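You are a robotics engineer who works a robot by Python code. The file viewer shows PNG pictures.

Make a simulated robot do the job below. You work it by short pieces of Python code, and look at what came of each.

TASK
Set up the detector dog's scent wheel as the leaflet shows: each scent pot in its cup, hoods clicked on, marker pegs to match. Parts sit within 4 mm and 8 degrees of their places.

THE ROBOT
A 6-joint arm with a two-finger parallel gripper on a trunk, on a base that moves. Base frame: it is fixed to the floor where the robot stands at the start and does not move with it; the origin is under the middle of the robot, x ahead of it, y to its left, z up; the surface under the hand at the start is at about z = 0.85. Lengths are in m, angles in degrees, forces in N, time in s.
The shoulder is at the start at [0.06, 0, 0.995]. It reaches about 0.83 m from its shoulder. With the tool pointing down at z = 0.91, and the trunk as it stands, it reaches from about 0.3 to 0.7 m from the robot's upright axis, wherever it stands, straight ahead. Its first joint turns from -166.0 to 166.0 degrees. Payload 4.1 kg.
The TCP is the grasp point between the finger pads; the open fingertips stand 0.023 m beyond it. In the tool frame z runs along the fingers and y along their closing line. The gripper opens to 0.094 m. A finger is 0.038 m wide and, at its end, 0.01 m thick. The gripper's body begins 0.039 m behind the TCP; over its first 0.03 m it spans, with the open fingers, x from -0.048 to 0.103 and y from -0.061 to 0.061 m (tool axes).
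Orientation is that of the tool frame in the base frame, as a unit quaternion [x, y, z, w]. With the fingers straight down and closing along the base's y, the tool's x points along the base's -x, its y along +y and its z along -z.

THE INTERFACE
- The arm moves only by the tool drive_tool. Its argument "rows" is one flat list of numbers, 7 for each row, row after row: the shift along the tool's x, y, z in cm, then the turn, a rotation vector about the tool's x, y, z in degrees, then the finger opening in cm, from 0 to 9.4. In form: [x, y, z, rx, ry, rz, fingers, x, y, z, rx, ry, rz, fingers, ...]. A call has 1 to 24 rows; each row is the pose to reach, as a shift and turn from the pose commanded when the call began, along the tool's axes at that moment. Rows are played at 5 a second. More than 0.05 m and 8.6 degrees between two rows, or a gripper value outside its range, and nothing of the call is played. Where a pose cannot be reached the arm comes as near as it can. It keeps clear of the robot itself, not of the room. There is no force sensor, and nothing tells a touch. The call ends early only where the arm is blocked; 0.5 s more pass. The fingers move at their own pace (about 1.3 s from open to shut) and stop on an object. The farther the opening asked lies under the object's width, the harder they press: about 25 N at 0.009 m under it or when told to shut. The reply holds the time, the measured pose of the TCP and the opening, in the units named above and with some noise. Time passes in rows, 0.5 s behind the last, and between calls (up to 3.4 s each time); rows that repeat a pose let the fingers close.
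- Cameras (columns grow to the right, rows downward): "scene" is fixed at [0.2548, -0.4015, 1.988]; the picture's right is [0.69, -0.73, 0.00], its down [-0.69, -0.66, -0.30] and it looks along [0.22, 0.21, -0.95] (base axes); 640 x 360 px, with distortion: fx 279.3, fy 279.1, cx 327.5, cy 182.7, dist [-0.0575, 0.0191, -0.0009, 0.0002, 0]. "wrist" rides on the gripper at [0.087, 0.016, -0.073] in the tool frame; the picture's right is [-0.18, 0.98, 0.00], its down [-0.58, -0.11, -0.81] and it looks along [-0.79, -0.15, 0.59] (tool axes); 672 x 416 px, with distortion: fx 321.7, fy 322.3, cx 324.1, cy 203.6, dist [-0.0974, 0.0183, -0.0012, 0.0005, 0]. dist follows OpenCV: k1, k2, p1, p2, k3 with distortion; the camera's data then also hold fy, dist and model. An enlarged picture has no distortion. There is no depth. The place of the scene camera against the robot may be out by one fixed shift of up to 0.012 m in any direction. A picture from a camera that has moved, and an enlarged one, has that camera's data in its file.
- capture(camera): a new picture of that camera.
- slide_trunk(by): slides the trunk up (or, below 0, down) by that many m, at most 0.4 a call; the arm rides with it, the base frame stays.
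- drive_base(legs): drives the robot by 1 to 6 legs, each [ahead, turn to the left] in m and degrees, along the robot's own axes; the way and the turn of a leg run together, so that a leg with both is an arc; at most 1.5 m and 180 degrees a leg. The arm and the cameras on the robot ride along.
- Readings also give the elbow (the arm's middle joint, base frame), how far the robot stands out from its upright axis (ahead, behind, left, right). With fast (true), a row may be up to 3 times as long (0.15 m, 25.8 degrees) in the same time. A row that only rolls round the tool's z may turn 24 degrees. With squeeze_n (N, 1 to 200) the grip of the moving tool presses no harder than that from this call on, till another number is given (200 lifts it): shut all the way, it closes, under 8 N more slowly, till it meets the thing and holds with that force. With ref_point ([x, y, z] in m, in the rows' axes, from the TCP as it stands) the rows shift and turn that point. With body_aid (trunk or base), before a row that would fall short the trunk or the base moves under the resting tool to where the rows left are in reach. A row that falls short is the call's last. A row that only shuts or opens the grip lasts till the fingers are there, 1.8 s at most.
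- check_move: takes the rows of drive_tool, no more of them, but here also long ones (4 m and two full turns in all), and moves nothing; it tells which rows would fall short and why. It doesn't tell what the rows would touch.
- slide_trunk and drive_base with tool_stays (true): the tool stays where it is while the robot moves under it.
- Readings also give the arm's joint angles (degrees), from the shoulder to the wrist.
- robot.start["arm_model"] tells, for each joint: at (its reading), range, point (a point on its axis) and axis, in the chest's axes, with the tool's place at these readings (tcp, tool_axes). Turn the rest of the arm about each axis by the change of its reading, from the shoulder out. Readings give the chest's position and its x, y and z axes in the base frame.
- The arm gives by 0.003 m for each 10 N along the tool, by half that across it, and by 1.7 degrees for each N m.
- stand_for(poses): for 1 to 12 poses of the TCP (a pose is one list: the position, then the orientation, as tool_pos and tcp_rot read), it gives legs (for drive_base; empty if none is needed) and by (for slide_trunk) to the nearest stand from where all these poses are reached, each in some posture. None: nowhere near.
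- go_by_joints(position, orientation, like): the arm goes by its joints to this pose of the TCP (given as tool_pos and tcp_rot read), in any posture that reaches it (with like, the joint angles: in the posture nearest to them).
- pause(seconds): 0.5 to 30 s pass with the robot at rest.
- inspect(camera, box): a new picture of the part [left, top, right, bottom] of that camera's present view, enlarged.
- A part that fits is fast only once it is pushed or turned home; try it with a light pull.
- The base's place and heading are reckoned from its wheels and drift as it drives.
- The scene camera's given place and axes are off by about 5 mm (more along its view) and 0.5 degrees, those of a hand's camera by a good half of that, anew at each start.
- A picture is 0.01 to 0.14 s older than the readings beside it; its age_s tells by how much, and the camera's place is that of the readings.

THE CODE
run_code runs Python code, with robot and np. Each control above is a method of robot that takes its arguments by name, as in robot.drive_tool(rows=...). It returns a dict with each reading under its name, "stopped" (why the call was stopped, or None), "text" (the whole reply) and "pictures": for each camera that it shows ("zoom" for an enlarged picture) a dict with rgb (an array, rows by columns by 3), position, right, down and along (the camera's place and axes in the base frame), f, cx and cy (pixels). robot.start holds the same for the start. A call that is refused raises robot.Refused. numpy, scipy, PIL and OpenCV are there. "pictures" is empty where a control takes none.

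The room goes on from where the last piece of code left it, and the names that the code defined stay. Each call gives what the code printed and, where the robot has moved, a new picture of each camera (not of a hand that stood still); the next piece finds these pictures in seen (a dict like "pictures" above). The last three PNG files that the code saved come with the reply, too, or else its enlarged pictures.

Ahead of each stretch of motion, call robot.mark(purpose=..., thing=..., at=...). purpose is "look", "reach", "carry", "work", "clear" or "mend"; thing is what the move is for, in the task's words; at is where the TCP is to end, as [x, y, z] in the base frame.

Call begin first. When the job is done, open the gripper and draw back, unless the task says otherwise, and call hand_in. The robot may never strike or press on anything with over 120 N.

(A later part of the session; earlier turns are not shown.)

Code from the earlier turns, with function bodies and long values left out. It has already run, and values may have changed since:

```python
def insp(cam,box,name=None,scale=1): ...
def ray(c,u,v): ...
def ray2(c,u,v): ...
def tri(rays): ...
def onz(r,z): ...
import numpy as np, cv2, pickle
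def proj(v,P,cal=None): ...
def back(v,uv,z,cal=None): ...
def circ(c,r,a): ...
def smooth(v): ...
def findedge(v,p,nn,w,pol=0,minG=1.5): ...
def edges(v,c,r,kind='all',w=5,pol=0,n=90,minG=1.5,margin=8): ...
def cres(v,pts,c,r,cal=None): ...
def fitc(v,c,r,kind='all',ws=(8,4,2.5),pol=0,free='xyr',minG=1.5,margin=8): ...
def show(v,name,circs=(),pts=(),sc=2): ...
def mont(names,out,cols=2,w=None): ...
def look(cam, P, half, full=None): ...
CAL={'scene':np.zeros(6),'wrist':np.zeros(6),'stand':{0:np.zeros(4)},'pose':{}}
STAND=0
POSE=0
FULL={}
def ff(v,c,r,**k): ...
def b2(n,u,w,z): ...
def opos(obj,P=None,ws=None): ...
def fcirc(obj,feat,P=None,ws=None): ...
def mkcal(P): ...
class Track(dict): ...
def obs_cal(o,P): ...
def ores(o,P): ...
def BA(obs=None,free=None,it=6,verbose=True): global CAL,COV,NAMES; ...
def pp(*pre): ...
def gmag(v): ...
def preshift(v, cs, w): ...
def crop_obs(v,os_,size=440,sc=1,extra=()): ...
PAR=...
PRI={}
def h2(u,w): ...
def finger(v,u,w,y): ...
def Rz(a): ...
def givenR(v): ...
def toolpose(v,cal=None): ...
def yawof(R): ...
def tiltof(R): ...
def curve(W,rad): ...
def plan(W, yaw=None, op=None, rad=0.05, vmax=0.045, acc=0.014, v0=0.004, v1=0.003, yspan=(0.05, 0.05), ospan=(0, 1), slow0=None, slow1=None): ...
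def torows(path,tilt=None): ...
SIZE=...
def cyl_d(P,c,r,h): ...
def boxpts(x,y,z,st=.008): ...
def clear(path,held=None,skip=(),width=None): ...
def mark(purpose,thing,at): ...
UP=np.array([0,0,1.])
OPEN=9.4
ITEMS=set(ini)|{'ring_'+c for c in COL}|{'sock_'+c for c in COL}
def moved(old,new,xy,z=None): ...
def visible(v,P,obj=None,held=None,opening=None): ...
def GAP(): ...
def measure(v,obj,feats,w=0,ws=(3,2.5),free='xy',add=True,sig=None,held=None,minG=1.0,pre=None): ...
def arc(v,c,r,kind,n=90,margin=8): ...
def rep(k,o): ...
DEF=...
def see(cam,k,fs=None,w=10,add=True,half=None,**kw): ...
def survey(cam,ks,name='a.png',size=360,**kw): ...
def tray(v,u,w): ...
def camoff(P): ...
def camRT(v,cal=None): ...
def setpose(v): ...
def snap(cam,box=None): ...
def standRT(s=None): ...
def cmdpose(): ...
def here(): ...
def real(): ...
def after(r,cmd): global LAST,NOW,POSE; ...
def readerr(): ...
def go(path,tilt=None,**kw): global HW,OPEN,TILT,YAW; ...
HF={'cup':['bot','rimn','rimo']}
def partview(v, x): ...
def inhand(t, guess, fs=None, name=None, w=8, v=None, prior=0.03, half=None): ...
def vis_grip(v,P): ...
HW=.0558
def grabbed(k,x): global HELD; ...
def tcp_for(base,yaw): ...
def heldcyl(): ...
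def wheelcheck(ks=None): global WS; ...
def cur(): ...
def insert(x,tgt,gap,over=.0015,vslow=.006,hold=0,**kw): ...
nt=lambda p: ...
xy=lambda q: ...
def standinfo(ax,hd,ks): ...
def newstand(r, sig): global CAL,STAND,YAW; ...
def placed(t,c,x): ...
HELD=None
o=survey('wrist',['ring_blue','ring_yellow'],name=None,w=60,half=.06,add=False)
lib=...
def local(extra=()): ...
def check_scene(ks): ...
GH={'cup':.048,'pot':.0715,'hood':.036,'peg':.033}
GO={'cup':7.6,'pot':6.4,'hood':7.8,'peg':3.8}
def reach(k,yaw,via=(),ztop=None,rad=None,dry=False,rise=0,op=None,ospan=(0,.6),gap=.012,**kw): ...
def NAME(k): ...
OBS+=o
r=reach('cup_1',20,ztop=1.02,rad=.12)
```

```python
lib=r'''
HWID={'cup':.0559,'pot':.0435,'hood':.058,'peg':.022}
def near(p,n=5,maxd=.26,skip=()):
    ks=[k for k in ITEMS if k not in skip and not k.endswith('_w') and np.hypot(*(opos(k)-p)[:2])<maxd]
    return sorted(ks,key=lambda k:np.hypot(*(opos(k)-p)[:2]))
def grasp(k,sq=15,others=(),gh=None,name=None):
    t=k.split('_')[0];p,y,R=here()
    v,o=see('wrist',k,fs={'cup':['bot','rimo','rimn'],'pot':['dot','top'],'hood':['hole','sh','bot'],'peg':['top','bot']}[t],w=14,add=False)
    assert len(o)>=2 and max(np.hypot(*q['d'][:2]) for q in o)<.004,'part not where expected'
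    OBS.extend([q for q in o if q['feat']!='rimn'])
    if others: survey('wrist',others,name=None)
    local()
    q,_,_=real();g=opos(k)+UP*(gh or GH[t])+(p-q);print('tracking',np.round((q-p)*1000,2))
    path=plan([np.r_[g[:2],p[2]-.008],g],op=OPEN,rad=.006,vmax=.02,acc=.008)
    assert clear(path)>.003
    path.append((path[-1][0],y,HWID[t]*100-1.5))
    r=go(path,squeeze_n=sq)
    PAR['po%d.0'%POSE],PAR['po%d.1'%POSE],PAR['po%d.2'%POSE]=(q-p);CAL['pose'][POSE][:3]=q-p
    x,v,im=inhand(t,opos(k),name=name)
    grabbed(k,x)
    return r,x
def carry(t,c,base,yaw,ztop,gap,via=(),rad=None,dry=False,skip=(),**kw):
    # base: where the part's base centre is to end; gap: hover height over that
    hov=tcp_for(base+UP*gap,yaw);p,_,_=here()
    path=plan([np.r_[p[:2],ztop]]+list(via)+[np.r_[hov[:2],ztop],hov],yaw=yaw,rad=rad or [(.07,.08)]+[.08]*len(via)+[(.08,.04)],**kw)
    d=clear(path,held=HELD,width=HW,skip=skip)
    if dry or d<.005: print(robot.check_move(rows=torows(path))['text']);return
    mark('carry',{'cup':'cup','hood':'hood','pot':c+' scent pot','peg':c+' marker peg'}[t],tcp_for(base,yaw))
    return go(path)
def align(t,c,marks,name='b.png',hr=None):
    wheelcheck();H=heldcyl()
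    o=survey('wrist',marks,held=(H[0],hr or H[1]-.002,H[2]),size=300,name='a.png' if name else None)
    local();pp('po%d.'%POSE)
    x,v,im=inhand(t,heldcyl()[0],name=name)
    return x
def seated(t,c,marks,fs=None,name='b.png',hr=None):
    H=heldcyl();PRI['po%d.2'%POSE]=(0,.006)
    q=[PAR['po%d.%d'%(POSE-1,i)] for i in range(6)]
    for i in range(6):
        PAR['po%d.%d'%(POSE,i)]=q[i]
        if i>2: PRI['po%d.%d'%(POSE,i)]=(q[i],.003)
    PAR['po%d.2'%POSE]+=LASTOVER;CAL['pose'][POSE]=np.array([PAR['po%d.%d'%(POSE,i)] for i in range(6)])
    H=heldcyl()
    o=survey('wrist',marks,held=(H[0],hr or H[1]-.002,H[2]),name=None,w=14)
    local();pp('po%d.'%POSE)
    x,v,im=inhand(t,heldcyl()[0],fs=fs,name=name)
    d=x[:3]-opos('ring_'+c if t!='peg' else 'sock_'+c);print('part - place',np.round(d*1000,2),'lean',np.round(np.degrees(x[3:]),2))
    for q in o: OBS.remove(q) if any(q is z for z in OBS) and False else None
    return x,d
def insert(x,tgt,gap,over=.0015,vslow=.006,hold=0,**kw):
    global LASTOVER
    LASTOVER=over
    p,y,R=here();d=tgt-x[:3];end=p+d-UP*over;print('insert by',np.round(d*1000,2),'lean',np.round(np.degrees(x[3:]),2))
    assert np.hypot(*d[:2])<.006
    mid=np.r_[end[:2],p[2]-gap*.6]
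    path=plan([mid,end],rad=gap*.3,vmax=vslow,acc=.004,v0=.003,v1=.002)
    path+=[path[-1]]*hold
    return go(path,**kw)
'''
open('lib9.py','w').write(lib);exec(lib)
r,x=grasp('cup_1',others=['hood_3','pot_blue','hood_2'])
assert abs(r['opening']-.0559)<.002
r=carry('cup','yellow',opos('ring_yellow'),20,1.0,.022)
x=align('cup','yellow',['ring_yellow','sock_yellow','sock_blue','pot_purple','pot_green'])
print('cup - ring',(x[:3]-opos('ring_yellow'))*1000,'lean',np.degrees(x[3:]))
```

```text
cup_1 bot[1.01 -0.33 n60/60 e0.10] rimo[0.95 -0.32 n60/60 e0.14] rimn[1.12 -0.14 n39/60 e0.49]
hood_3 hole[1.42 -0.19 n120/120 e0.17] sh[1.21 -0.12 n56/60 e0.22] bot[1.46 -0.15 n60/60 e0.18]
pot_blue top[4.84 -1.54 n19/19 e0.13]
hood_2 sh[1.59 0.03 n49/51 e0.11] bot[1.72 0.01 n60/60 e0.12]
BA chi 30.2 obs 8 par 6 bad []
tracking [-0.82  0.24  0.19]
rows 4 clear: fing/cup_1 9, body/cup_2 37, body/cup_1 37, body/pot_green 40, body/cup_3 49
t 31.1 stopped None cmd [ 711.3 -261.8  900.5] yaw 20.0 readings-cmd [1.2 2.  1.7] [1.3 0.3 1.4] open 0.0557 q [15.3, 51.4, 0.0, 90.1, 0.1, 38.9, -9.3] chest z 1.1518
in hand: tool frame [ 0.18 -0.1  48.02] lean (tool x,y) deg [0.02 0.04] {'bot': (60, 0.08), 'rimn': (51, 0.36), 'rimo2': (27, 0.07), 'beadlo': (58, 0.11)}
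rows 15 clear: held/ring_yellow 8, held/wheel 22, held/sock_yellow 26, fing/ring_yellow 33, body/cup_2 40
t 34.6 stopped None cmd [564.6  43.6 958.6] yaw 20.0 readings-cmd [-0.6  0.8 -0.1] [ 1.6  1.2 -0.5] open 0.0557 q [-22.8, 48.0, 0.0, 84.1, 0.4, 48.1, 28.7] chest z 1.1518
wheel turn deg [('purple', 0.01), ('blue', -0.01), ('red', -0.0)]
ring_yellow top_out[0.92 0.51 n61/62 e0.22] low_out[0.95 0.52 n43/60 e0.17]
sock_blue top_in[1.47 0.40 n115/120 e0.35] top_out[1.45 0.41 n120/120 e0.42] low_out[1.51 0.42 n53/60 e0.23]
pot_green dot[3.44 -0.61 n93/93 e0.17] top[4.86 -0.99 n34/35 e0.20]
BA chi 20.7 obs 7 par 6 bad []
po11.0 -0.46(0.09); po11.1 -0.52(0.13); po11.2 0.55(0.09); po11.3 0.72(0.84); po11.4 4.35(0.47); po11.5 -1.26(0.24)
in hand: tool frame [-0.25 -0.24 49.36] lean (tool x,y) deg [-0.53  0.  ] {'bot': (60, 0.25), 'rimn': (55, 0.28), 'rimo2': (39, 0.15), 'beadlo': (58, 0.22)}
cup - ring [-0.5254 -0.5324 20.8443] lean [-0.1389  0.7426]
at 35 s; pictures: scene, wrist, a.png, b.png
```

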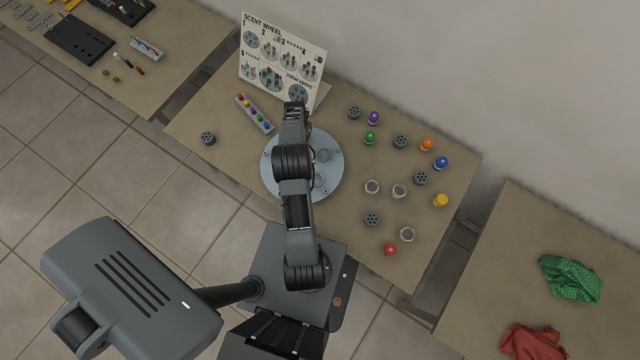

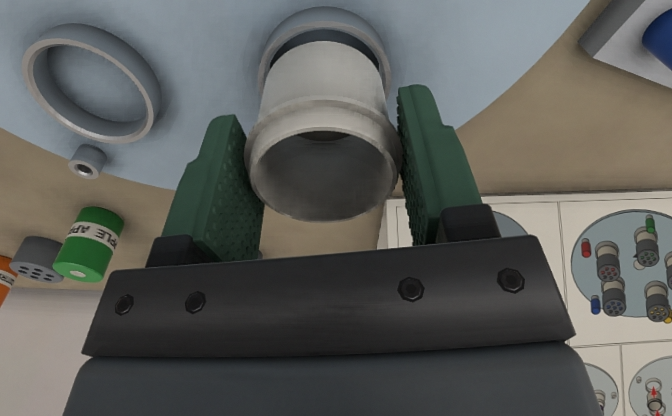

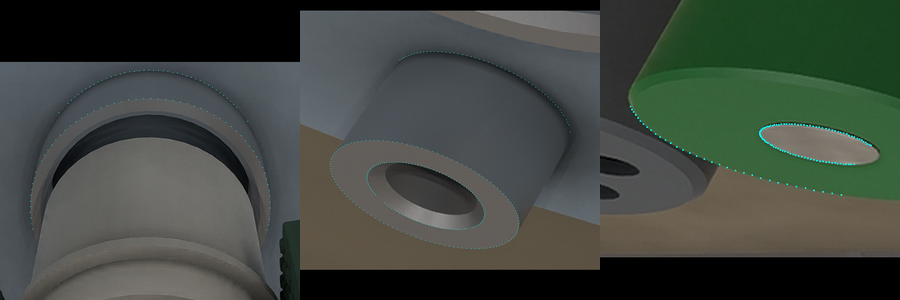

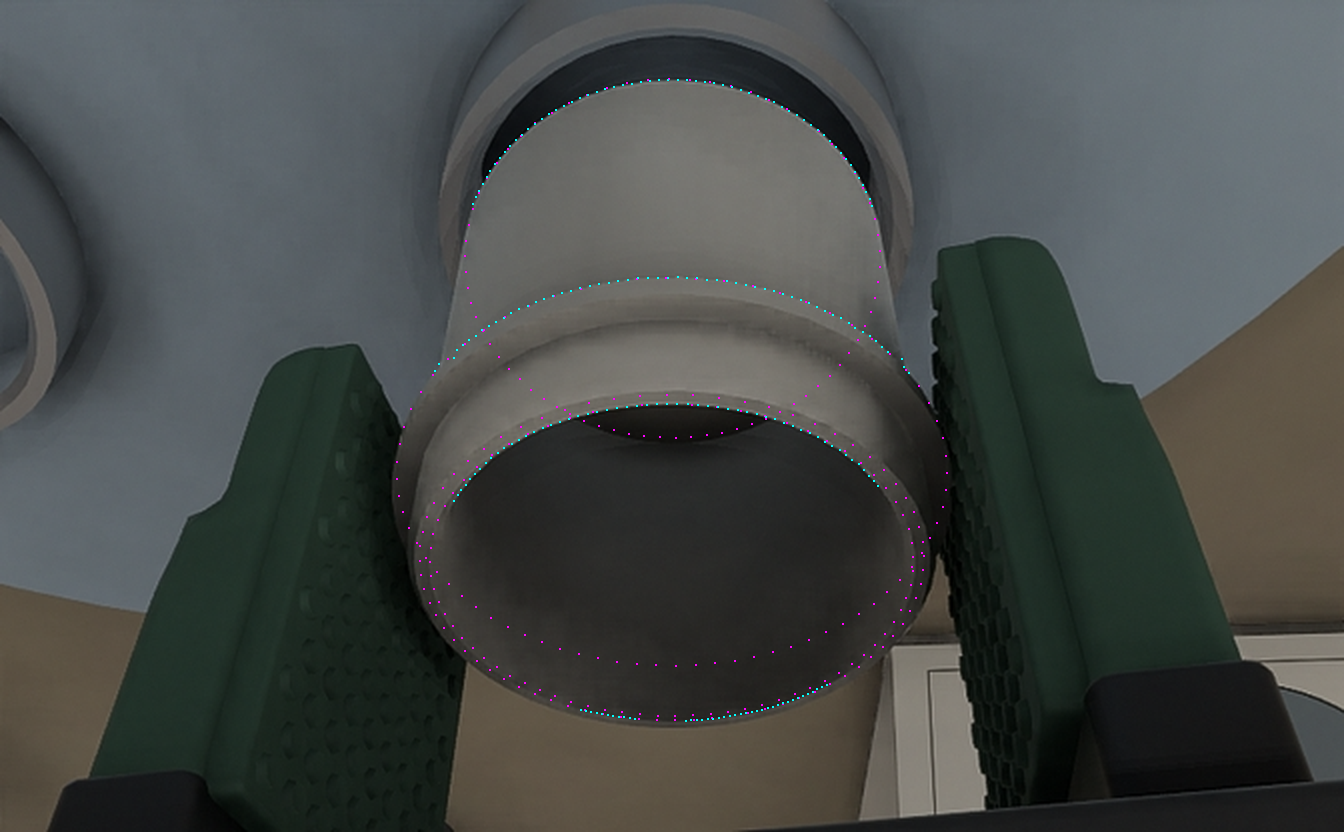

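```python
HF['cup']=['bot','rimn','beadlo']
x,v,im=inhand('cup',heldcyl()[0],name='b.png')
print('cup - ring',(x[:3]-opos('ring_yellow'))*1000,'lean',np.degrees(x[3:]))
```

```text
in hand: tool frame [ 0.06 -0.15 48.48] lean (tool x,y) deg [-0.22  0.01] {'bot': (60, 0.18), 'rimn': (54, 0.29), 'beadlo': (59, 0.14)}
cup - ring [-0.8477 -0.553  21.7246] lean [-0.0451  0.4468]
at 35 s; pictures: b.png
```

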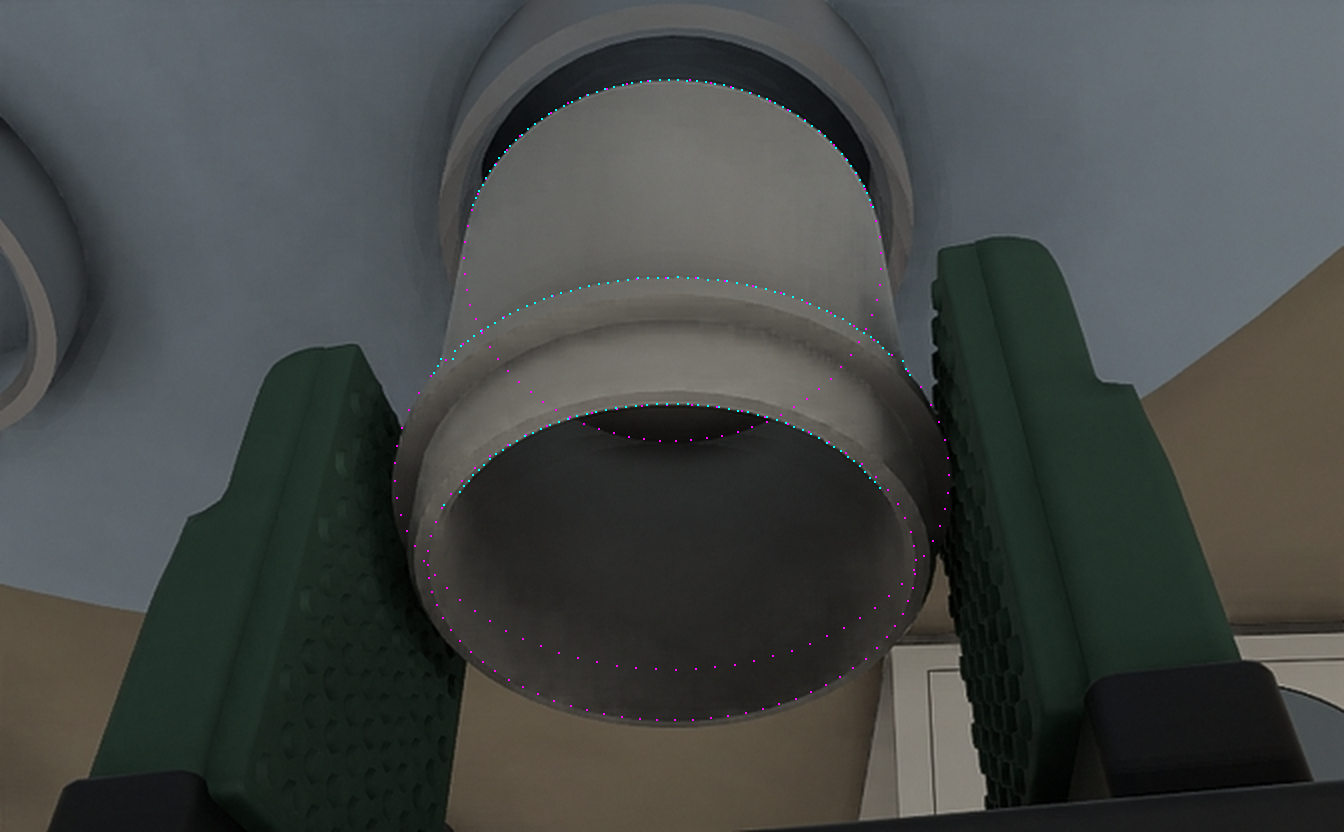

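```python
s=open('lib5.py').read()
s=s.replace("def inhand(t,guess,fs=None,name=None,w=8,v=None,prior=.03,half=None):","def inhand(t,guess,fs=None,name=None,w=8,v=None,prior=.03,half=None,zs=None):").replace("+[y[3:]/1000/prior])","+[y[3:]/1000/prior]+([np.full(8,(y[2]/1000-guess[2])/zs/2.83)] if zs else []))")
open('lib5.py','w').write(s);H_=HF;exec(s);HF=H_
s=open('lib9.py').read().replace("x,v,im=inhand(t,opos(k),name=name)","x,v,im=inhand(t,opos(k),name=name,zs=.0002)").replace("x,v,im=inhand(t,heldcyl()[0],name=name)","x,v,im=inhand(t,heldcyl()[0],name=name,zs=.0004)").replace("x,v,im=inhand(t,heldcyl()[0],fs=fs,name=name)","x,v,im=inhand(t,heldcyl()[0],fs=fs,name=name,zs=.001,prior=.01)")
open('lib9.py','w').write(s);exec(s)
lib=r'''
def leave(t,c,x,k,yaw,ztop,via=(),rad=None,op0=None,dry=False,**kw):
    # let go of the placed part and go on to hover over part k
    global HELD,OPEN,HW
    pk=placed(t,c,x);HELD=None;p,y,R=here();o0=OPEN;OPEN=op0 or GO[t];HW0=HW;HW=0
    t2=k.split('_')[0];cc=opos(k);g=cc+UP*GH[t2];hov=cc+UP*(SIZE[t2][1]+.022+.012)
    path=plan([np.r_[p[:2],ztop]]+list(via)+[np.r_[hov[:2],ztop],hov],yaw=yaw,op=GO[t2],rad=rad or [(.045,.08)]+[.08]*len(via)+[(.1,.05)],ospan=(.25,.6),**kw)
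    d=clear(path);oo=OPEN;OPEN=o0;HW=HW0
    if dry or d<.003 or len(path)>24: print('NOT MOVED',robot.check_move(rows=torows(path[:24]))['text']);return
    mark('clear',NAME(t+'_'+c),p+UP*.05)
    go([(p,y,oo)])
    mark('reach',NAME(k),g)
    return go(path)
'''
open('lib10.py','w').write(lib);exec(lib)
r=insert(x,opos('ring_yellow'),.008,over=.0015,vslow=.008)
x,d=seated('cup','yellow',['ring_yellow','sock_blue','ring_blue'],fs=['rimn','beadlo'])
assert abs(d[2])<.0012 and np.hypot(*d[:2])<.0015
r=leave('cup','yellow',x,'cup_4',20,1.01)
```

```text
insert by [  0.85   0.55 -21.72] lean [-0.05  0.45]
t 35.6 stopped None cmd [565.4  44.1 935.4] yaw 20.0 readings-cmd [1.8 1.1 1.6] [0.9 0.8 2.5] open 0.0557 q [-22.8, 50.7, 0.0, 83.4, 0.4, 46.1, 28.6] chest z 1.1519
ring_yellow top_in[-0.07 0.33 n49/51 e0.22] top_out[-0.06 0.30 n48/50 e0.15] low_out[-0.10 0.30 n39/60 e0.16]
sock_blue top_in[-0.23 0.35 n116/120 e0.09] top_out[-0.23 0.36 n120/120 e0.11] low_out[-0.18 0.33 n55/60 e0.24]
ring_blue top_in[-0.15 0.28 n117/120 e0.16] top_out[-0.16 0.29 n120/120 e0.15] ch[-0.17 0.29 n60/60 e0.08] low_out[-0.16 0.34 n46/60 e0.27]
BA chi 7.2 obs 10 par 6 bad []
po12.0 -0.32(0.10); po12.1 -0.69(0.13); po12.2 1.85(0.11); po12.3 -0.68(0.98); po12.4 4.07(0.63); po12.5 -1.23(0.28)
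in hand: tool frame [-0.09 -0.25 48.17] lean (tool x,y) deg [0.14 0.15] {'rimn': (52, 0.25), 'beadlo': (59, 0.14)}
part - place [ 0.35 -0.38  0.11] lean [-0.13  0.05]
rows 20 clear: fing/cup_yellow_w 9, fing/cup_4 14, fing/ring_yellow 15, fing/wheel 27, fing/sock_yellow 31
t 36.4 stopped None cmd [565.4  44.1 935.4] yaw 20.0 readings-cmd [0.  2.4 1.1] [1.8 0.3 1.8] open 0.0758 q [-22.8, 50.8, 0.0, 83.4, 0.4, 46.1, 28.6] chest z 1.1518
t 40.8 stopped None cmd [ 570.7 -537.   936.9] yaw 20.0 readings-cmd [2.9 1.2 3.6] [2.6 1.5 2. ] open 0.0758 q [53.1, 33.6, 0.0, 117.4, -0.4, 29.1, -46.7] chest z 1.1518
at 41 s; pictures: scene, wrist, b.png
```

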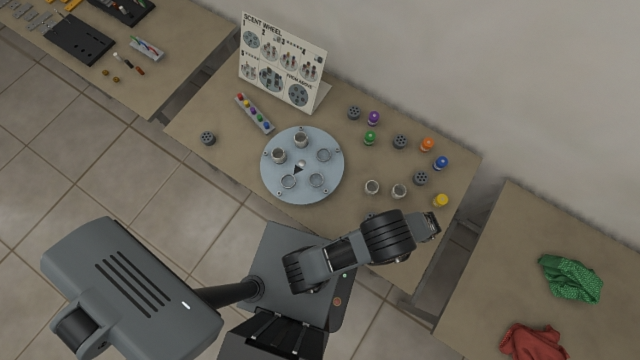

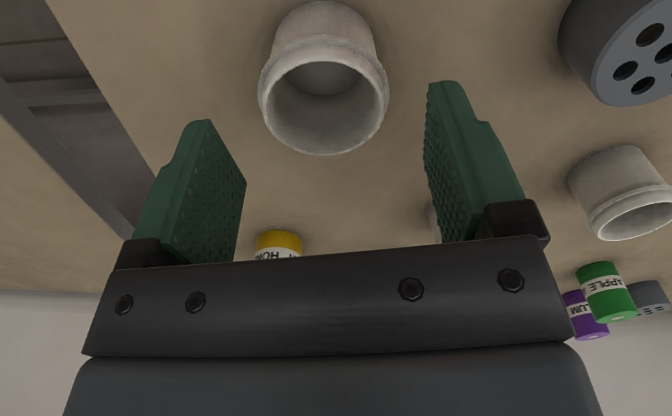

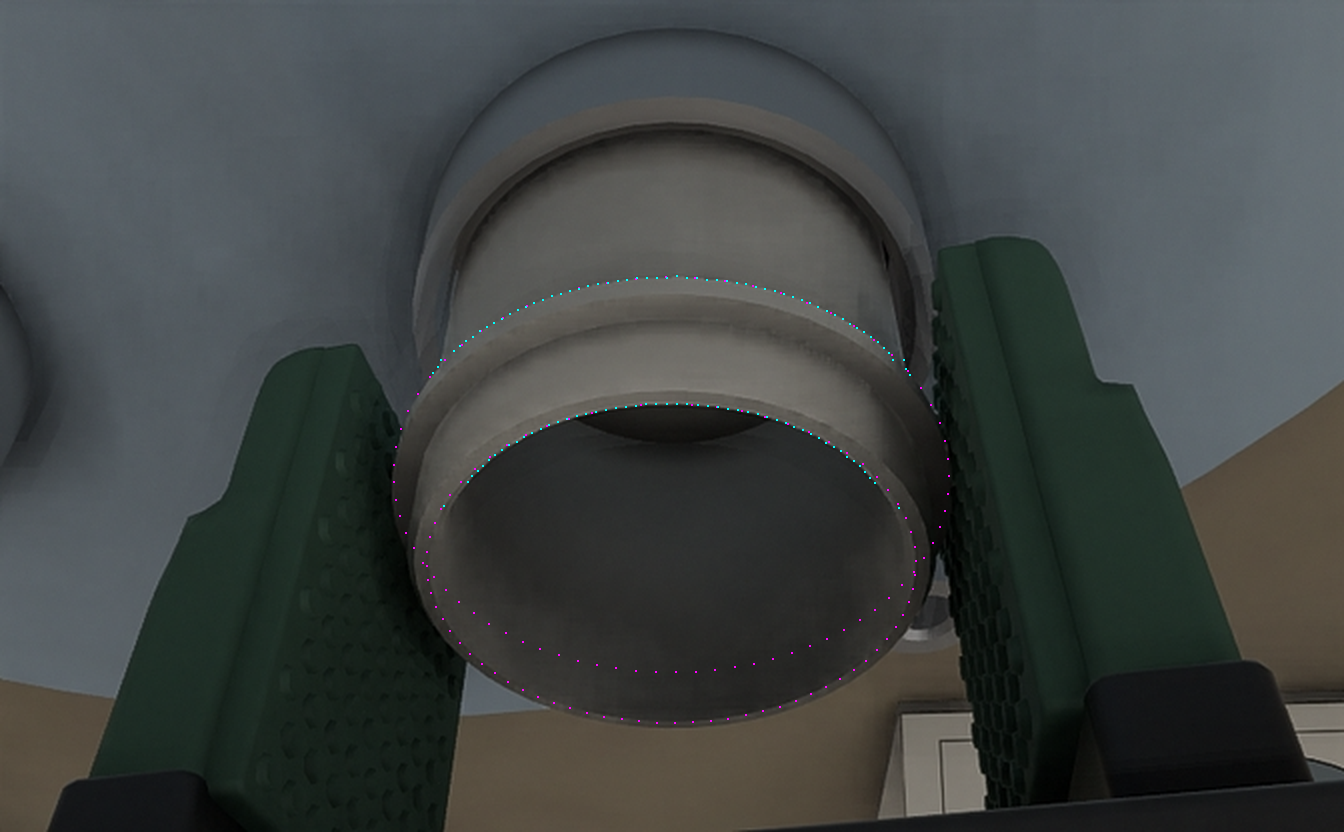

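```python
r,x=grasp('cup_4',others=['hood_4','cup_2','pot_green'])
assert abs(r['opening']-.0559)<.002
BA(it=2);pp('st2','W')
r=carry('cup','green',opos('ring_green'),20,.995,.022,via=[np.array([.565,-.27,.995])],rad=[(.07,.07),.15,(.08,.035)])
x=align('cup','green',['ring_green','ring_red','sock_green','sock_purple','ring_blue','sock_red'])
print('cup - ring',(x[:3]-opos('ring_green'))*1000,'lean',np.degrees(x[3:]))
```

```text
cup_4 bot[-0.91 -0.43 n60/60 e0.28] rimo[-1.98 -0.59 n60/60 e0.27] rimn[-0.89 -0.34 n33/60 e0.53]
hood_4 hole[-0.71 -2.60 n75/75 e0.17] sh[-0.84 -2.21 n34/38 e0.31] bot[-0.70 -1.78 n23/27 e0.15]
cup_2 rim[-2.16 -4.09 n58/58 e0.18] bot[-1.47 -2.72 n32/32 e0.11] rimo[-1.51 -3.25 n33/33 e0.06]
BA chi 53.8 obs 8 par 6 bad []
tracking [0.11 0.53 1.9 ]
rows 4 clear: fing/cup_4 9, body/pot_red 21, body/cup_4 35, fing/pot_red 43, fing/hood_4 61
t 43.4 stopped None cmd [ 570.6 -537.6  898.8] yaw 20.0 readings-cmd [1.  1.3 0.5] [2.8 1.9 2.9] open 0.056 q [53.1, 39.7, 0.0, 116.2, -0.4, 24.3, -46.7] chest z 1.1518
in hand: tool frame [-0.78 -0.18 47.87] lean (tool x,y) deg [-0.39  0.02] {'bot': (60, 0.15), 'rimn': (54, 0.23), 'beadlo': (57, 0.17)}
BA chi 493.8 obs 224 par 173 bad []
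W.Rr 97.92(0.08); W.Rs 160.87(0.13); W.th0 -2959.00(0.97); W.x 497.19(0.42); W.y -28.17(0.39); W.z 888.06(1.66); st2.0 162.53(0.55); st2.1 -383.65(0.48); st2.2 454.34(0.75); st2.3 159.61(0.28)
rows 18 clear: held/ring_green 8, held/wheel 22, body/pot_red 25, held/sock_green 27, fing/ring_green 33
t 47.5 stopped None cmd [400.1 -46.1 957.9] yaw 20.0 readings-cmd [-0.3  0.4  0.8] [0.7 0.9 1.4] open 0.0559 q [-33.4, 26.5, 0.0, 125.7, 0.4, 28.0, 39.1] chest z 1.1518
wheel turn deg [('yellow', -0.01), ('blue', -0.01), ('red', -0.0)]
ring_green top_in[1.69 1.20 n28/53 e0.50] top_out[0.98 0.69 n59/62 e0.25] low_out[0.96 0.71 n46/60 e0.14]
ring_red top_in[0.72 0.97 n36/40 e0.15] top_out[0.71 0.99 n43/43 e0.13] ch[0.68 0.98 n18/18 e0.08] low_out[0.79 0.90 n28/28 e0.11]
sock_purple top_in[1.00 0.69 n117/120 e0.16] top_out[1.00 0.69 n116/120 e0.20] low_out[0.99 0.72 n53/60 e0.17]
ring_blue low_out[0.75 0.88 n25/30 e0.16]
sock_red top_in[0.66 1.15 n115/120 e0.18] top_out[0.66 1.17 n118/120 e0.35]
BA chi 50.3 obs 13 par 6 bad [('ring_green', 'top_in', 'w', 16, np.float64(9.3))]
po16.0 -1.08(0.05); po16.1 -0.56(0.07); po16.2 0.24(0.05); po16.3 -1.17(0.18); po16.4 0.02(0.37); po16.5 -0.35(0.18)
in hand: tool frame [-0.45 -0.22 47.7 ] lean (tool x,y) deg [-0.38  0.02] {'bot': (60, 0.14), 'rimn': (53, 0.29), 'beadlo': (57, 0.14)}
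cup - ring [-1.3758 -0.8847 22.3933] lean [-0.216   0.3471]
at 47 s; pictures: scene, wrist, a.png, b.png
```

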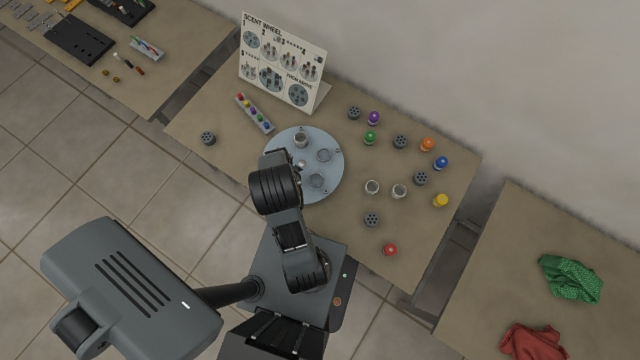

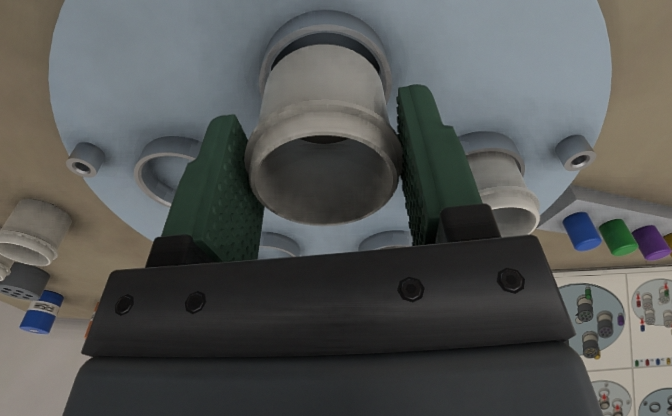

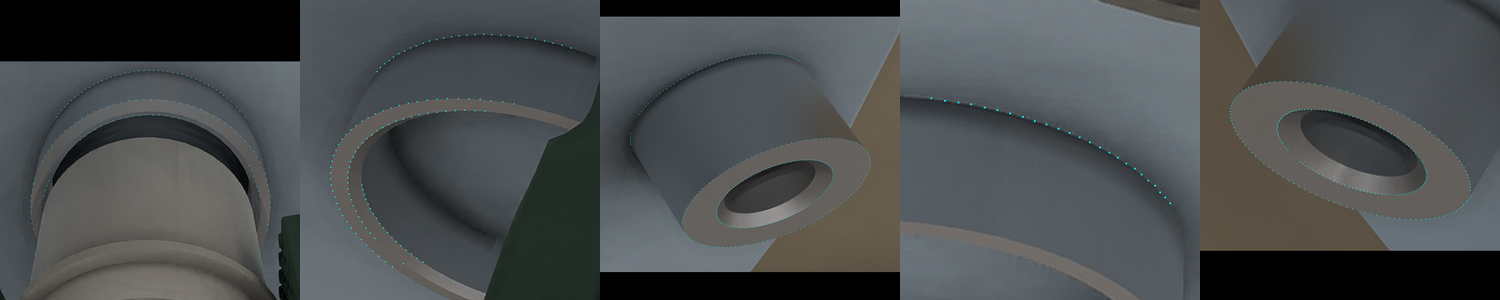

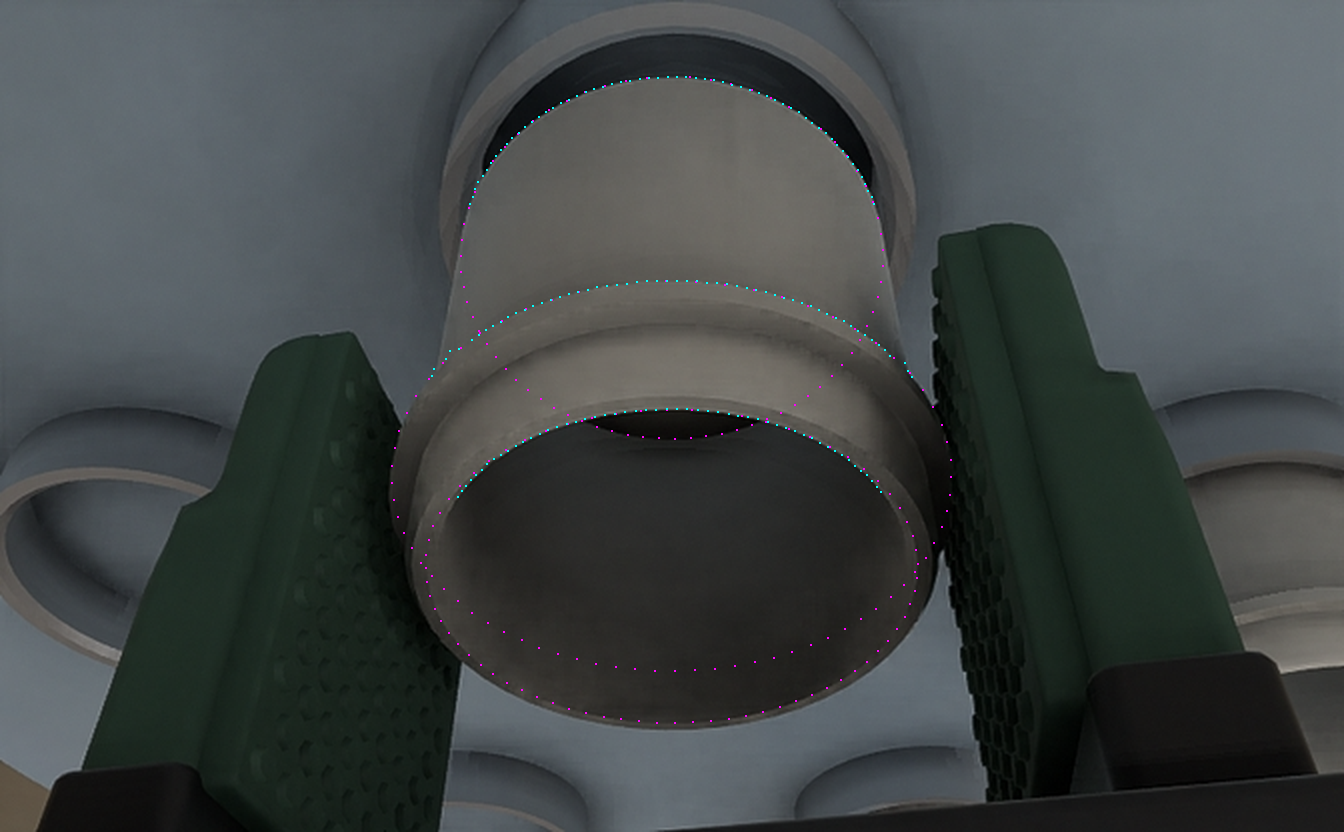

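```python
lib=r'''
_local=globals().get('_local') or local
def local(extra=()):
    _local(extra)
    bad=[o for o in cur() if o.get('rms',0)>4]
    if bad:
        OBS[:]=[o for o in OBS if not any(o is b for b in bad)];_local(extra)
'''
open('lib11.py','w').write(lib);exec(lib)
local();x,v,im=inhand('cup',heldcyl()[0],zs=.0004)
r=insert(x,opos('ring_green'),.008,over=.0015,vslow=.008)
x,d=seated('cup','green',['ring_green','sock_red','sock_purple'],fs=['rimn','beadlo'])
assert abs(d[2])<.0012 and np.hypot(*d[:2])<.0015
r=leave('cup','green',x,'cup_3',20,1.0)
```

```text
BA chi 50.2 obs 13 par 6 bad [('ring_green', 'top_in', 'w', 16, np.float64(9.3))]
BA chi 8.8 obs 12 par 6 bad []
in hand: tool frame [-0.46 -0.22 47.72] lean (tool x,y) deg [-0.39  0.03] {'bot': (60, 0.14), 'rimn': (53, 0.29), 'beadlo': (57, 0.12)}
insert by [  1.36   0.86 -22.38] lean [-0.23  0.37]
t 48.8 stopped None cmd [401.5 -45.2 934.1] yaw 20.0 readings-cmd [0.6 1.3 3.1] [0.1 0.2 3. ] open 0.0559 q [-33.2, 30.3, 0.0, 125.0, 0.6, 24.8, 38.7] chest z 1.1519
ring_green top_in[-0.47 -0.31 n51/54 e0.20] top_out[-0.47 -0.32 n47/51 e0.20] low_out[-0.50 -0.33 n49/60 e0.16]
sock_red top_in[-0.21 -0.52 n115/120 e0.21] top_out[-0.21 -0.52 n118/120 e0.26] low_out[-0.24 -0.51 n45/60 e0.22]
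sock_purple top_in[-0.64 -0.62 n117/120 e0.13] top_out[-0.63 -0.62 n118/120 e0.26] low_out[-0.59 -0.54 n49/60 e0.12]
BA chi 7.5 obs 9 par 6 bad []
po17.0 -0.56(0.07); po17.1 -0.31(0.06); po17.2 1.80(0.09); po17.3 -0.20(0.18); po17.4 0.59(0.68); po17.5 -0.43(0.15)
in hand: tool frame [-0.36 -0.16 47.4 ] lean (tool x,y) deg [-0.28 -0.01] {'rimn': (52, 0.23), 'beadlo': (58, 0.1)}
part - place [0.34 0.36 0.34] lean [-0.1  0.3]
rows 17 clear: fing/cup_green_w 9, fing/ring_green 14, fing/cup_3 14, fing/wheel 26, fing/cup_2 33
t 49.8 stopped None cmd [401.5 -45.2 934.1] yaw 20.0 readings-cmd [1.8 1.4 2.8] [0.8 1.6 1.8] open 0.0757 q [-33.2, 30.5, 0.0, 125.0, 0.7, 24.5, 38.6] chest z 1.1518
t 53.6 stopped None cmd [ 685.3 -403.   936.3] yaw 20.0 readings-cmd [1.6 1.3 0.1] [1.  1.1 0.2] open 0.0757 q [31.7, 42.5, 0.0, 100.0, 0.0, 37.7, -25.6] chest z 1.1518
at 54 s; pictures: scene, wrist, b.png
```

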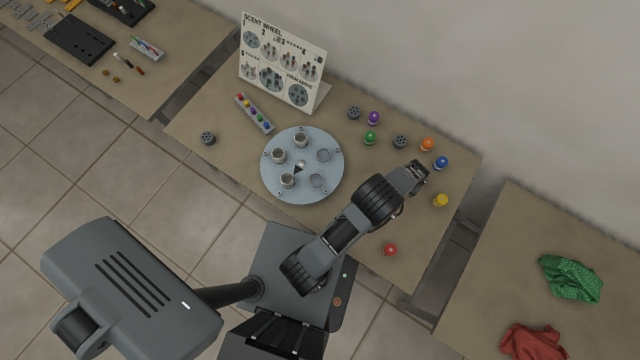

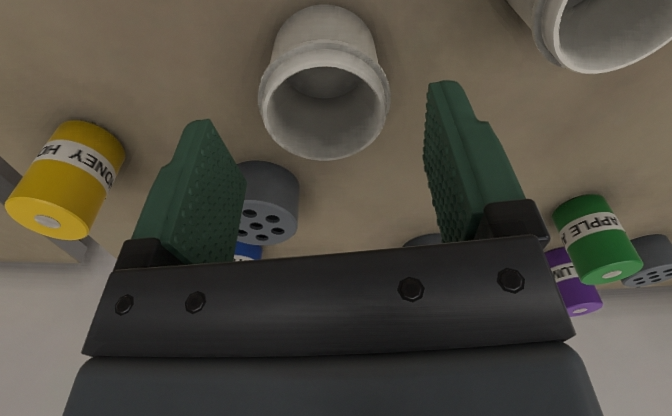

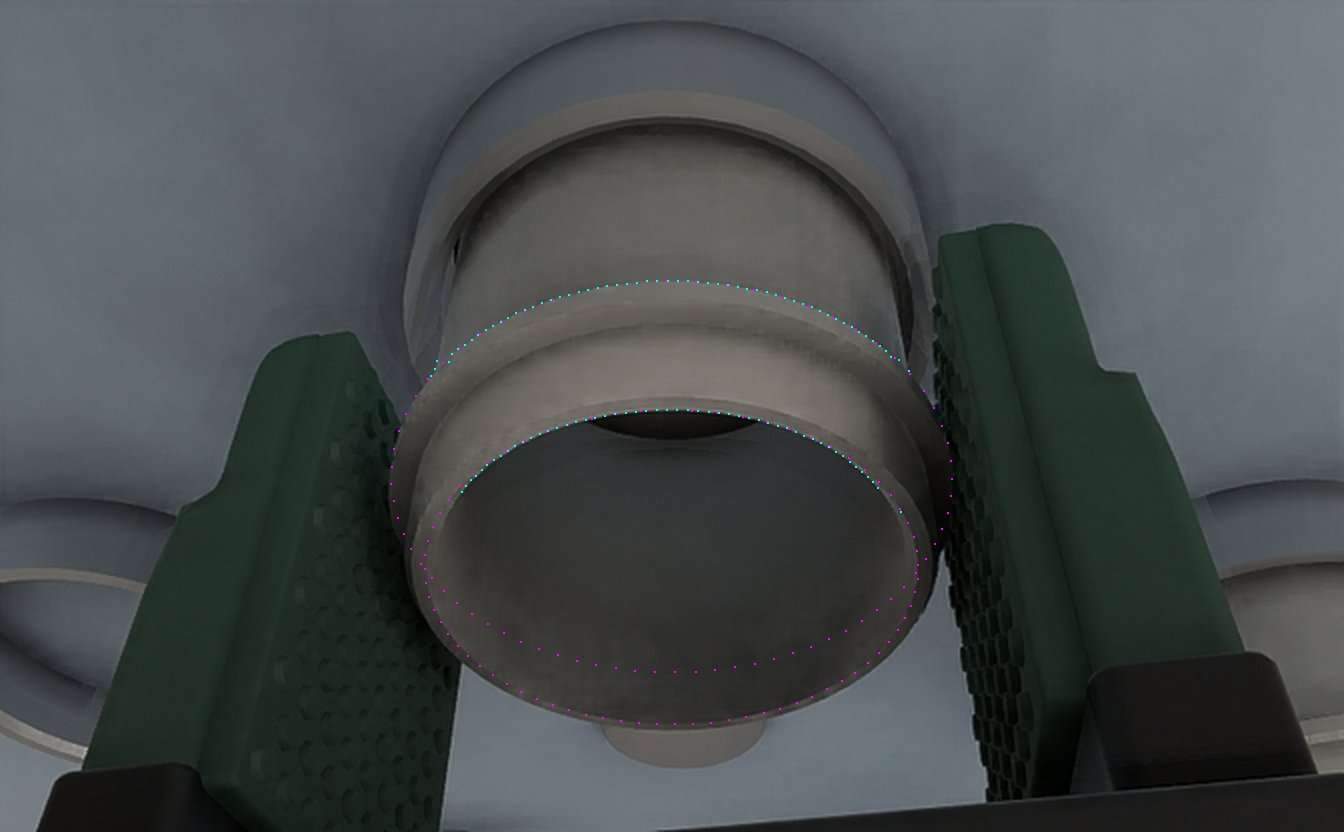

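```python
r,x=grasp('cup_3',others=['hood_3','pot_yellow','pot_green','cup_2'])
assert abs(r['opening']-.0559)<.002
r=carry('cup','blue',opos('ring_blue'),20,1.0,.022,rad=[(.06,.07),(.08,.04)])
x=align('cup','blue',['ring_blue','sock_blue','sock_yellow','pot_green','hood_1','hood_2'])
print('cup - ring',(x[:3]-opos('ring_blue'))*1000,'lean',np.degrees(x[3:]))
```

```text
cup_3 bot[0.34 -0.02 n60/60 e0.14] rimo[0.39 -0.02 n60/60 e0.09] rimn[0.87 -0.19 n34/60 e0.51]
hood_3 hole[0.43 -0.04 n120/120 e0.06] sh[0.40 -0.06 n31/34 e0.08] bot[0.44 -0.04 n43/43 e0.09]
pot_yellow dot[0.47 -0.06 n114/120 e0.20] top[0.89 -0.08 n45/47 e0.38]
cup_2 rim[0.78 0.11 n40/56 e0.33] rimo[0.48 0.11 n27/27 e0.10]
BA chi 42.0 obs 9 par 6 bad []
tracking [-0.62 -0.06  0.03]
rows 4 clear: fing/cup_3 9, fing/cup_2 23, body/cup_3 37, body/cup_2 41, fing/hood_3 47
t 56.2 stopped None cmd [ 685.9 -402.9  900.1] yaw 20.0 readings-cmd [1.6 0.5 0.6] [1.5 1.9 1.2] open 0.0522 q [31.7, 47.5, 0.0, 98.7, -0.1, 34.0, -25.6] chest z 1.1518
in hand: tool frame [ 0.61 -0.2  47.88] lean (tool x,y) deg [-0.43 -0.07] {'bot': (60, 0.11), 'rimn': (52, 0.27), 'beadlo': (59, 0.17)}
Traceback (most recent call last):
  File "code42", line 3, in <module>
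    assert abs(r['opening']-.0559)<.002
           ^^^^^^^^^^^^^^^^^^^^^^^^^^^^
AssertionError
at 56 s; pictures: scene, wrist, 271_zoom.png, 272_zoom.png, 276_zoom.png
```

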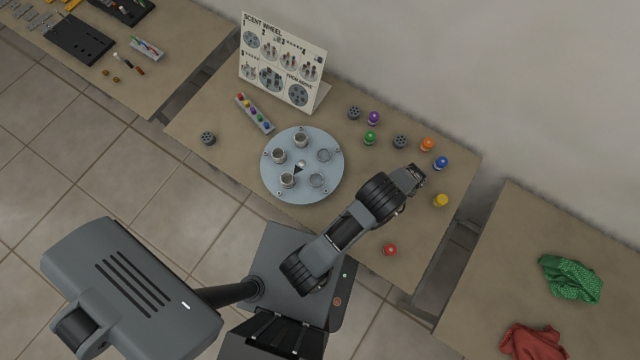

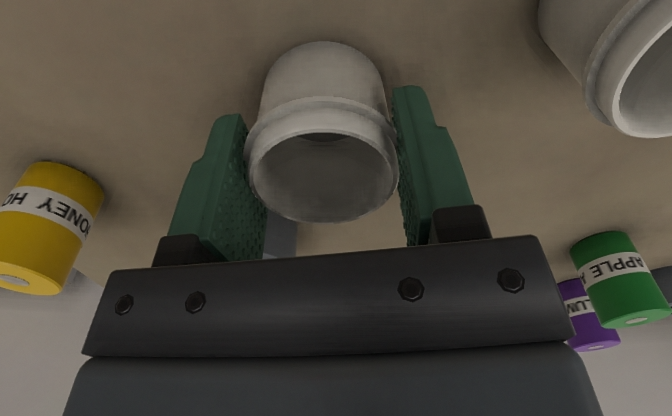

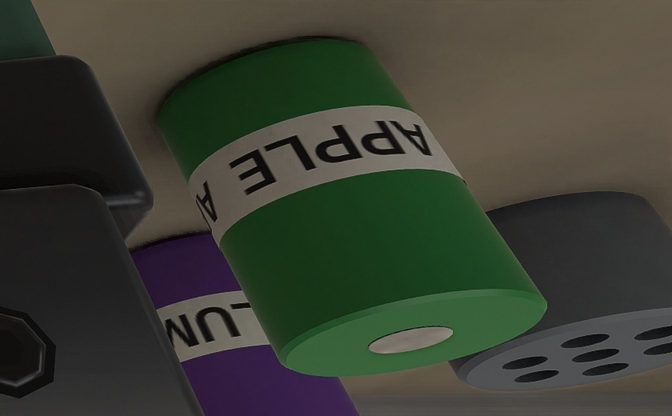

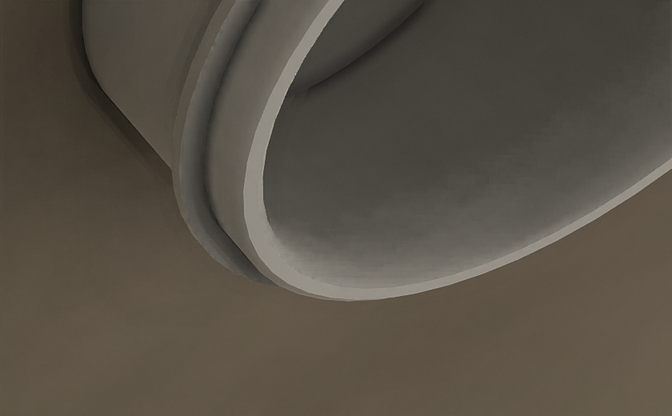

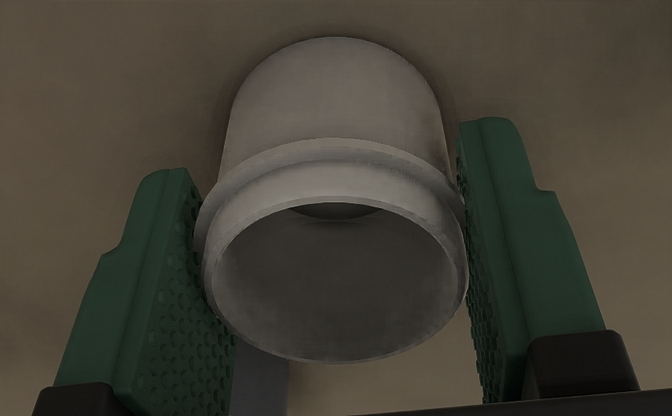

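```python
r=carry('cup','blue',opos('ring_blue'),20,1.0,.022,rad=[(.06,.07),(.08,.04)])
x=align('cup','blue',['ring_blue','sock_blue','sock_yellow','pot_green','hood_1','hood_2'])
print('cup - ring',(x[:3]-opos('ring_blue'))*1000,'lean',np.degrees(x[3:]))
```

```text
rows 15 clear: held/ring_blue 8, held/wheel 22, held/sock_blue 27, fing/ring_blue 33, fing/cup_2 35
t 59.6 stopped None cmd [586.  -70.  957.9] yaw 20.0 readings-cmd [0.5 2.1 2.9] [0.2 1.6 2.1] open 0.0522 q [-11.8, 39.0, 0.0, 101.3, 0.2, 39.8, 17.6] chest z 1.1518
wheel turn deg [('green', 0.03), ('purple', 0.01), ('yellow', -0.01), ('blue', -0.01)]
ring_blue top_in[0.63 0.56 n47/53 e0.44] top_out[0.66 0.61 n45/60 e0.40] low_out[0.68 0.57 n45/60 e0.17]
hood_1 bot[-0.96 0.18 n48/48 e0.15]
BA chi 1.9 obs 4 par 6 bad []
po21.0 -1.13(0.05); po21.1 -0.65(0.14); po21.2 0.75(0.26); po21.3 -0.05(1.11); po21.4 -1.17(0.64); po21.5 0.39(0.43)
in hand: tool frame [ 0.72 -0.17 47.64] lean (tool x,y) deg [-0.41 -0.04] {'bot': (60, 0.12), 'rimn': (52, 0.22), 'beadlo': (59, 0.12)}
cup - ring [-1.1003 -0.6362 23.0928] lean [-0.1067  0.332 ]
at 60 s; pictures: scene, wrist, a.png, b.png
```

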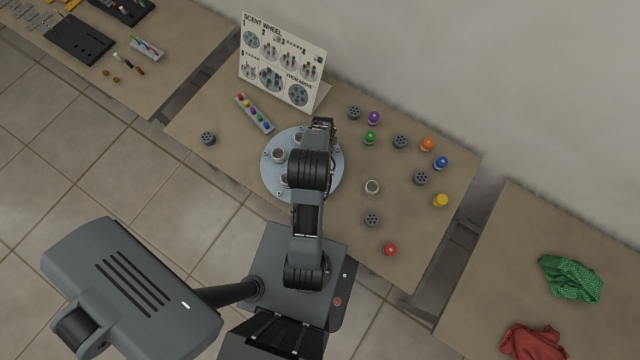

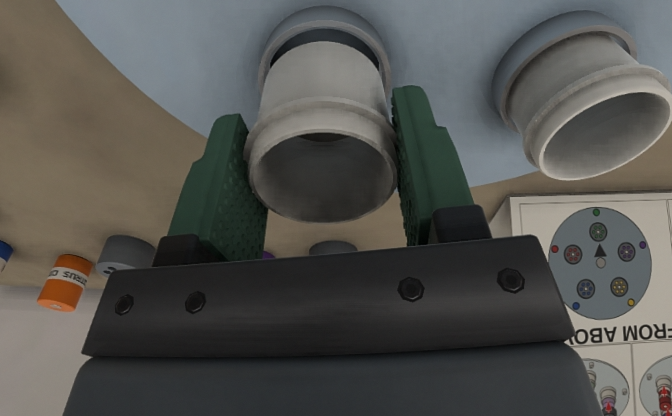

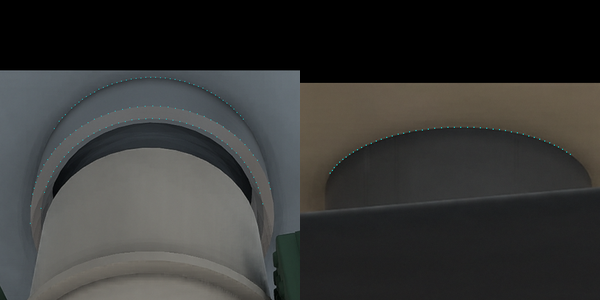

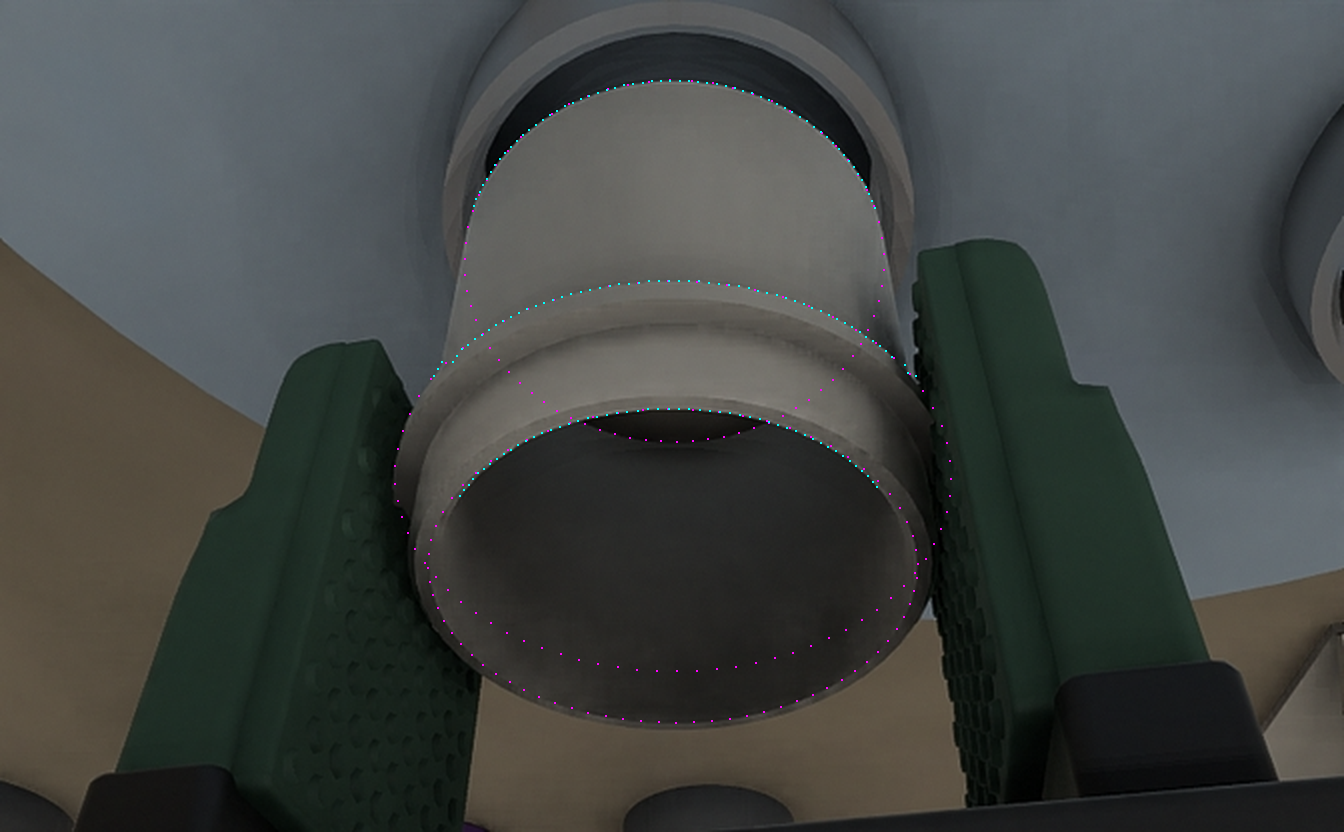

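```python
survey('wrist',['ring_yellow','pot_orange'],name=None);local();x,v,im=inhand('cup',heldcyl()[0],zs=.0004)
r=insert(x,opos('ring_blue'),.008,over=.0015,vslow=.008)
x,d=seated('cup','blue',['ring_blue','ring_yellow','pot_orange'],fs=['rimn','beadlo'])
assert abs(d[2])<.0012 and np.hypot(*d[:2])<.0015
r=leave('cup','blue',x,'cup_2',20,1.0)
```

```text
ring_yellow top_out[0.04 -0.23 n62/62 e0.30] low_out[0.04 -0.22 n50/60 e0.11]
pot_orange dot[-0.06 0.20 n118/120 e0.28] top[1.31 -0.08 n48/60 e0.35]
BA chi 21.3 obs 8 par 6 bad []
in hand: tool frame [ 0.72 -0.17 47.64] lean (tool x,y) deg [-0.41 -0.04] {'bot': (60, 0.13), 'rimn': (52, 0.22), 'beadlo': (59, 0.12)}
insert by [  1.23   0.65 -23.4 ] lean [-0.1   0.38]
t 60.7 stopped None cmd [587.3 -69.3 933. ] yaw 20.0 readings-cmd [0.9 0.4 4. ] [0.1 0.8 3.9] open 0.0522 q [-11.7, 42.3, 0.0, 100.6, 0.1, 37.3, 17.6] chest z 1.152
ring_blue top_in[-0.28 -0.04 n42/45 e0.17] top_out[-0.27 -0.04 n45/48 e0.18] low_out[-0.30 -0.05 n42/60 e0.17]
ring_yellow top_out[-0.22 -0.02 n55/56 e0.17] low_out[-0.22 -0.06 n53/60 e0.20]
pot_orange dot[-1.01 0.28 n114/120 e0.27] top[0.47 -0.45 n48/60 e0.33]
BA chi 20.4 obs 7 par 6 bad []
po22.0 -0.85(0.07); po22.1 -0.60(0.11); po22.2 2.66(0.14); po22.3 -0.24(0.81); po22.4 -0.08(0.81); po22.5 0.48(0.22)
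in hand: tool frame [ 0.73 -0.21 47.49] lean (tool x,y) deg [-0.32 -0.  ] {'rimn': (52, 0.28), 'beadlo': (58, 0.1)}
part - place [0.28 0.01 0.15] lean [-0.12  0.3 ]
rows 14 clear: fing/cup_blue_w 9, fing/ring_blue 13, fing/cup_2 14, fing/sock_blue 18, fing/wheel 25
t 61.7 stopped None cmd [587.3 -69.3 933. ] yaw 20.0 readings-cmd [1.6 1.9 1.1] [0.  1.3 2.1] open 0.0762 q [-11.8, 42.6, 0.0, 100.5, 0.1, 37.0, 17.7] chest z 1.1518
t 65.0 stopped None cmd [ 620.5 -311.3  936.3] yaw 20.0 readings-cmd [0.7 2.  1.3] [2.3 1.6 2.3] open 0.0762 q [19.5, 34.8, 0.0, 115.3, 0.0, 30.0, -13.6] chest z 1.1518
at 65 s; pictures: scene, wrist, b.png
```

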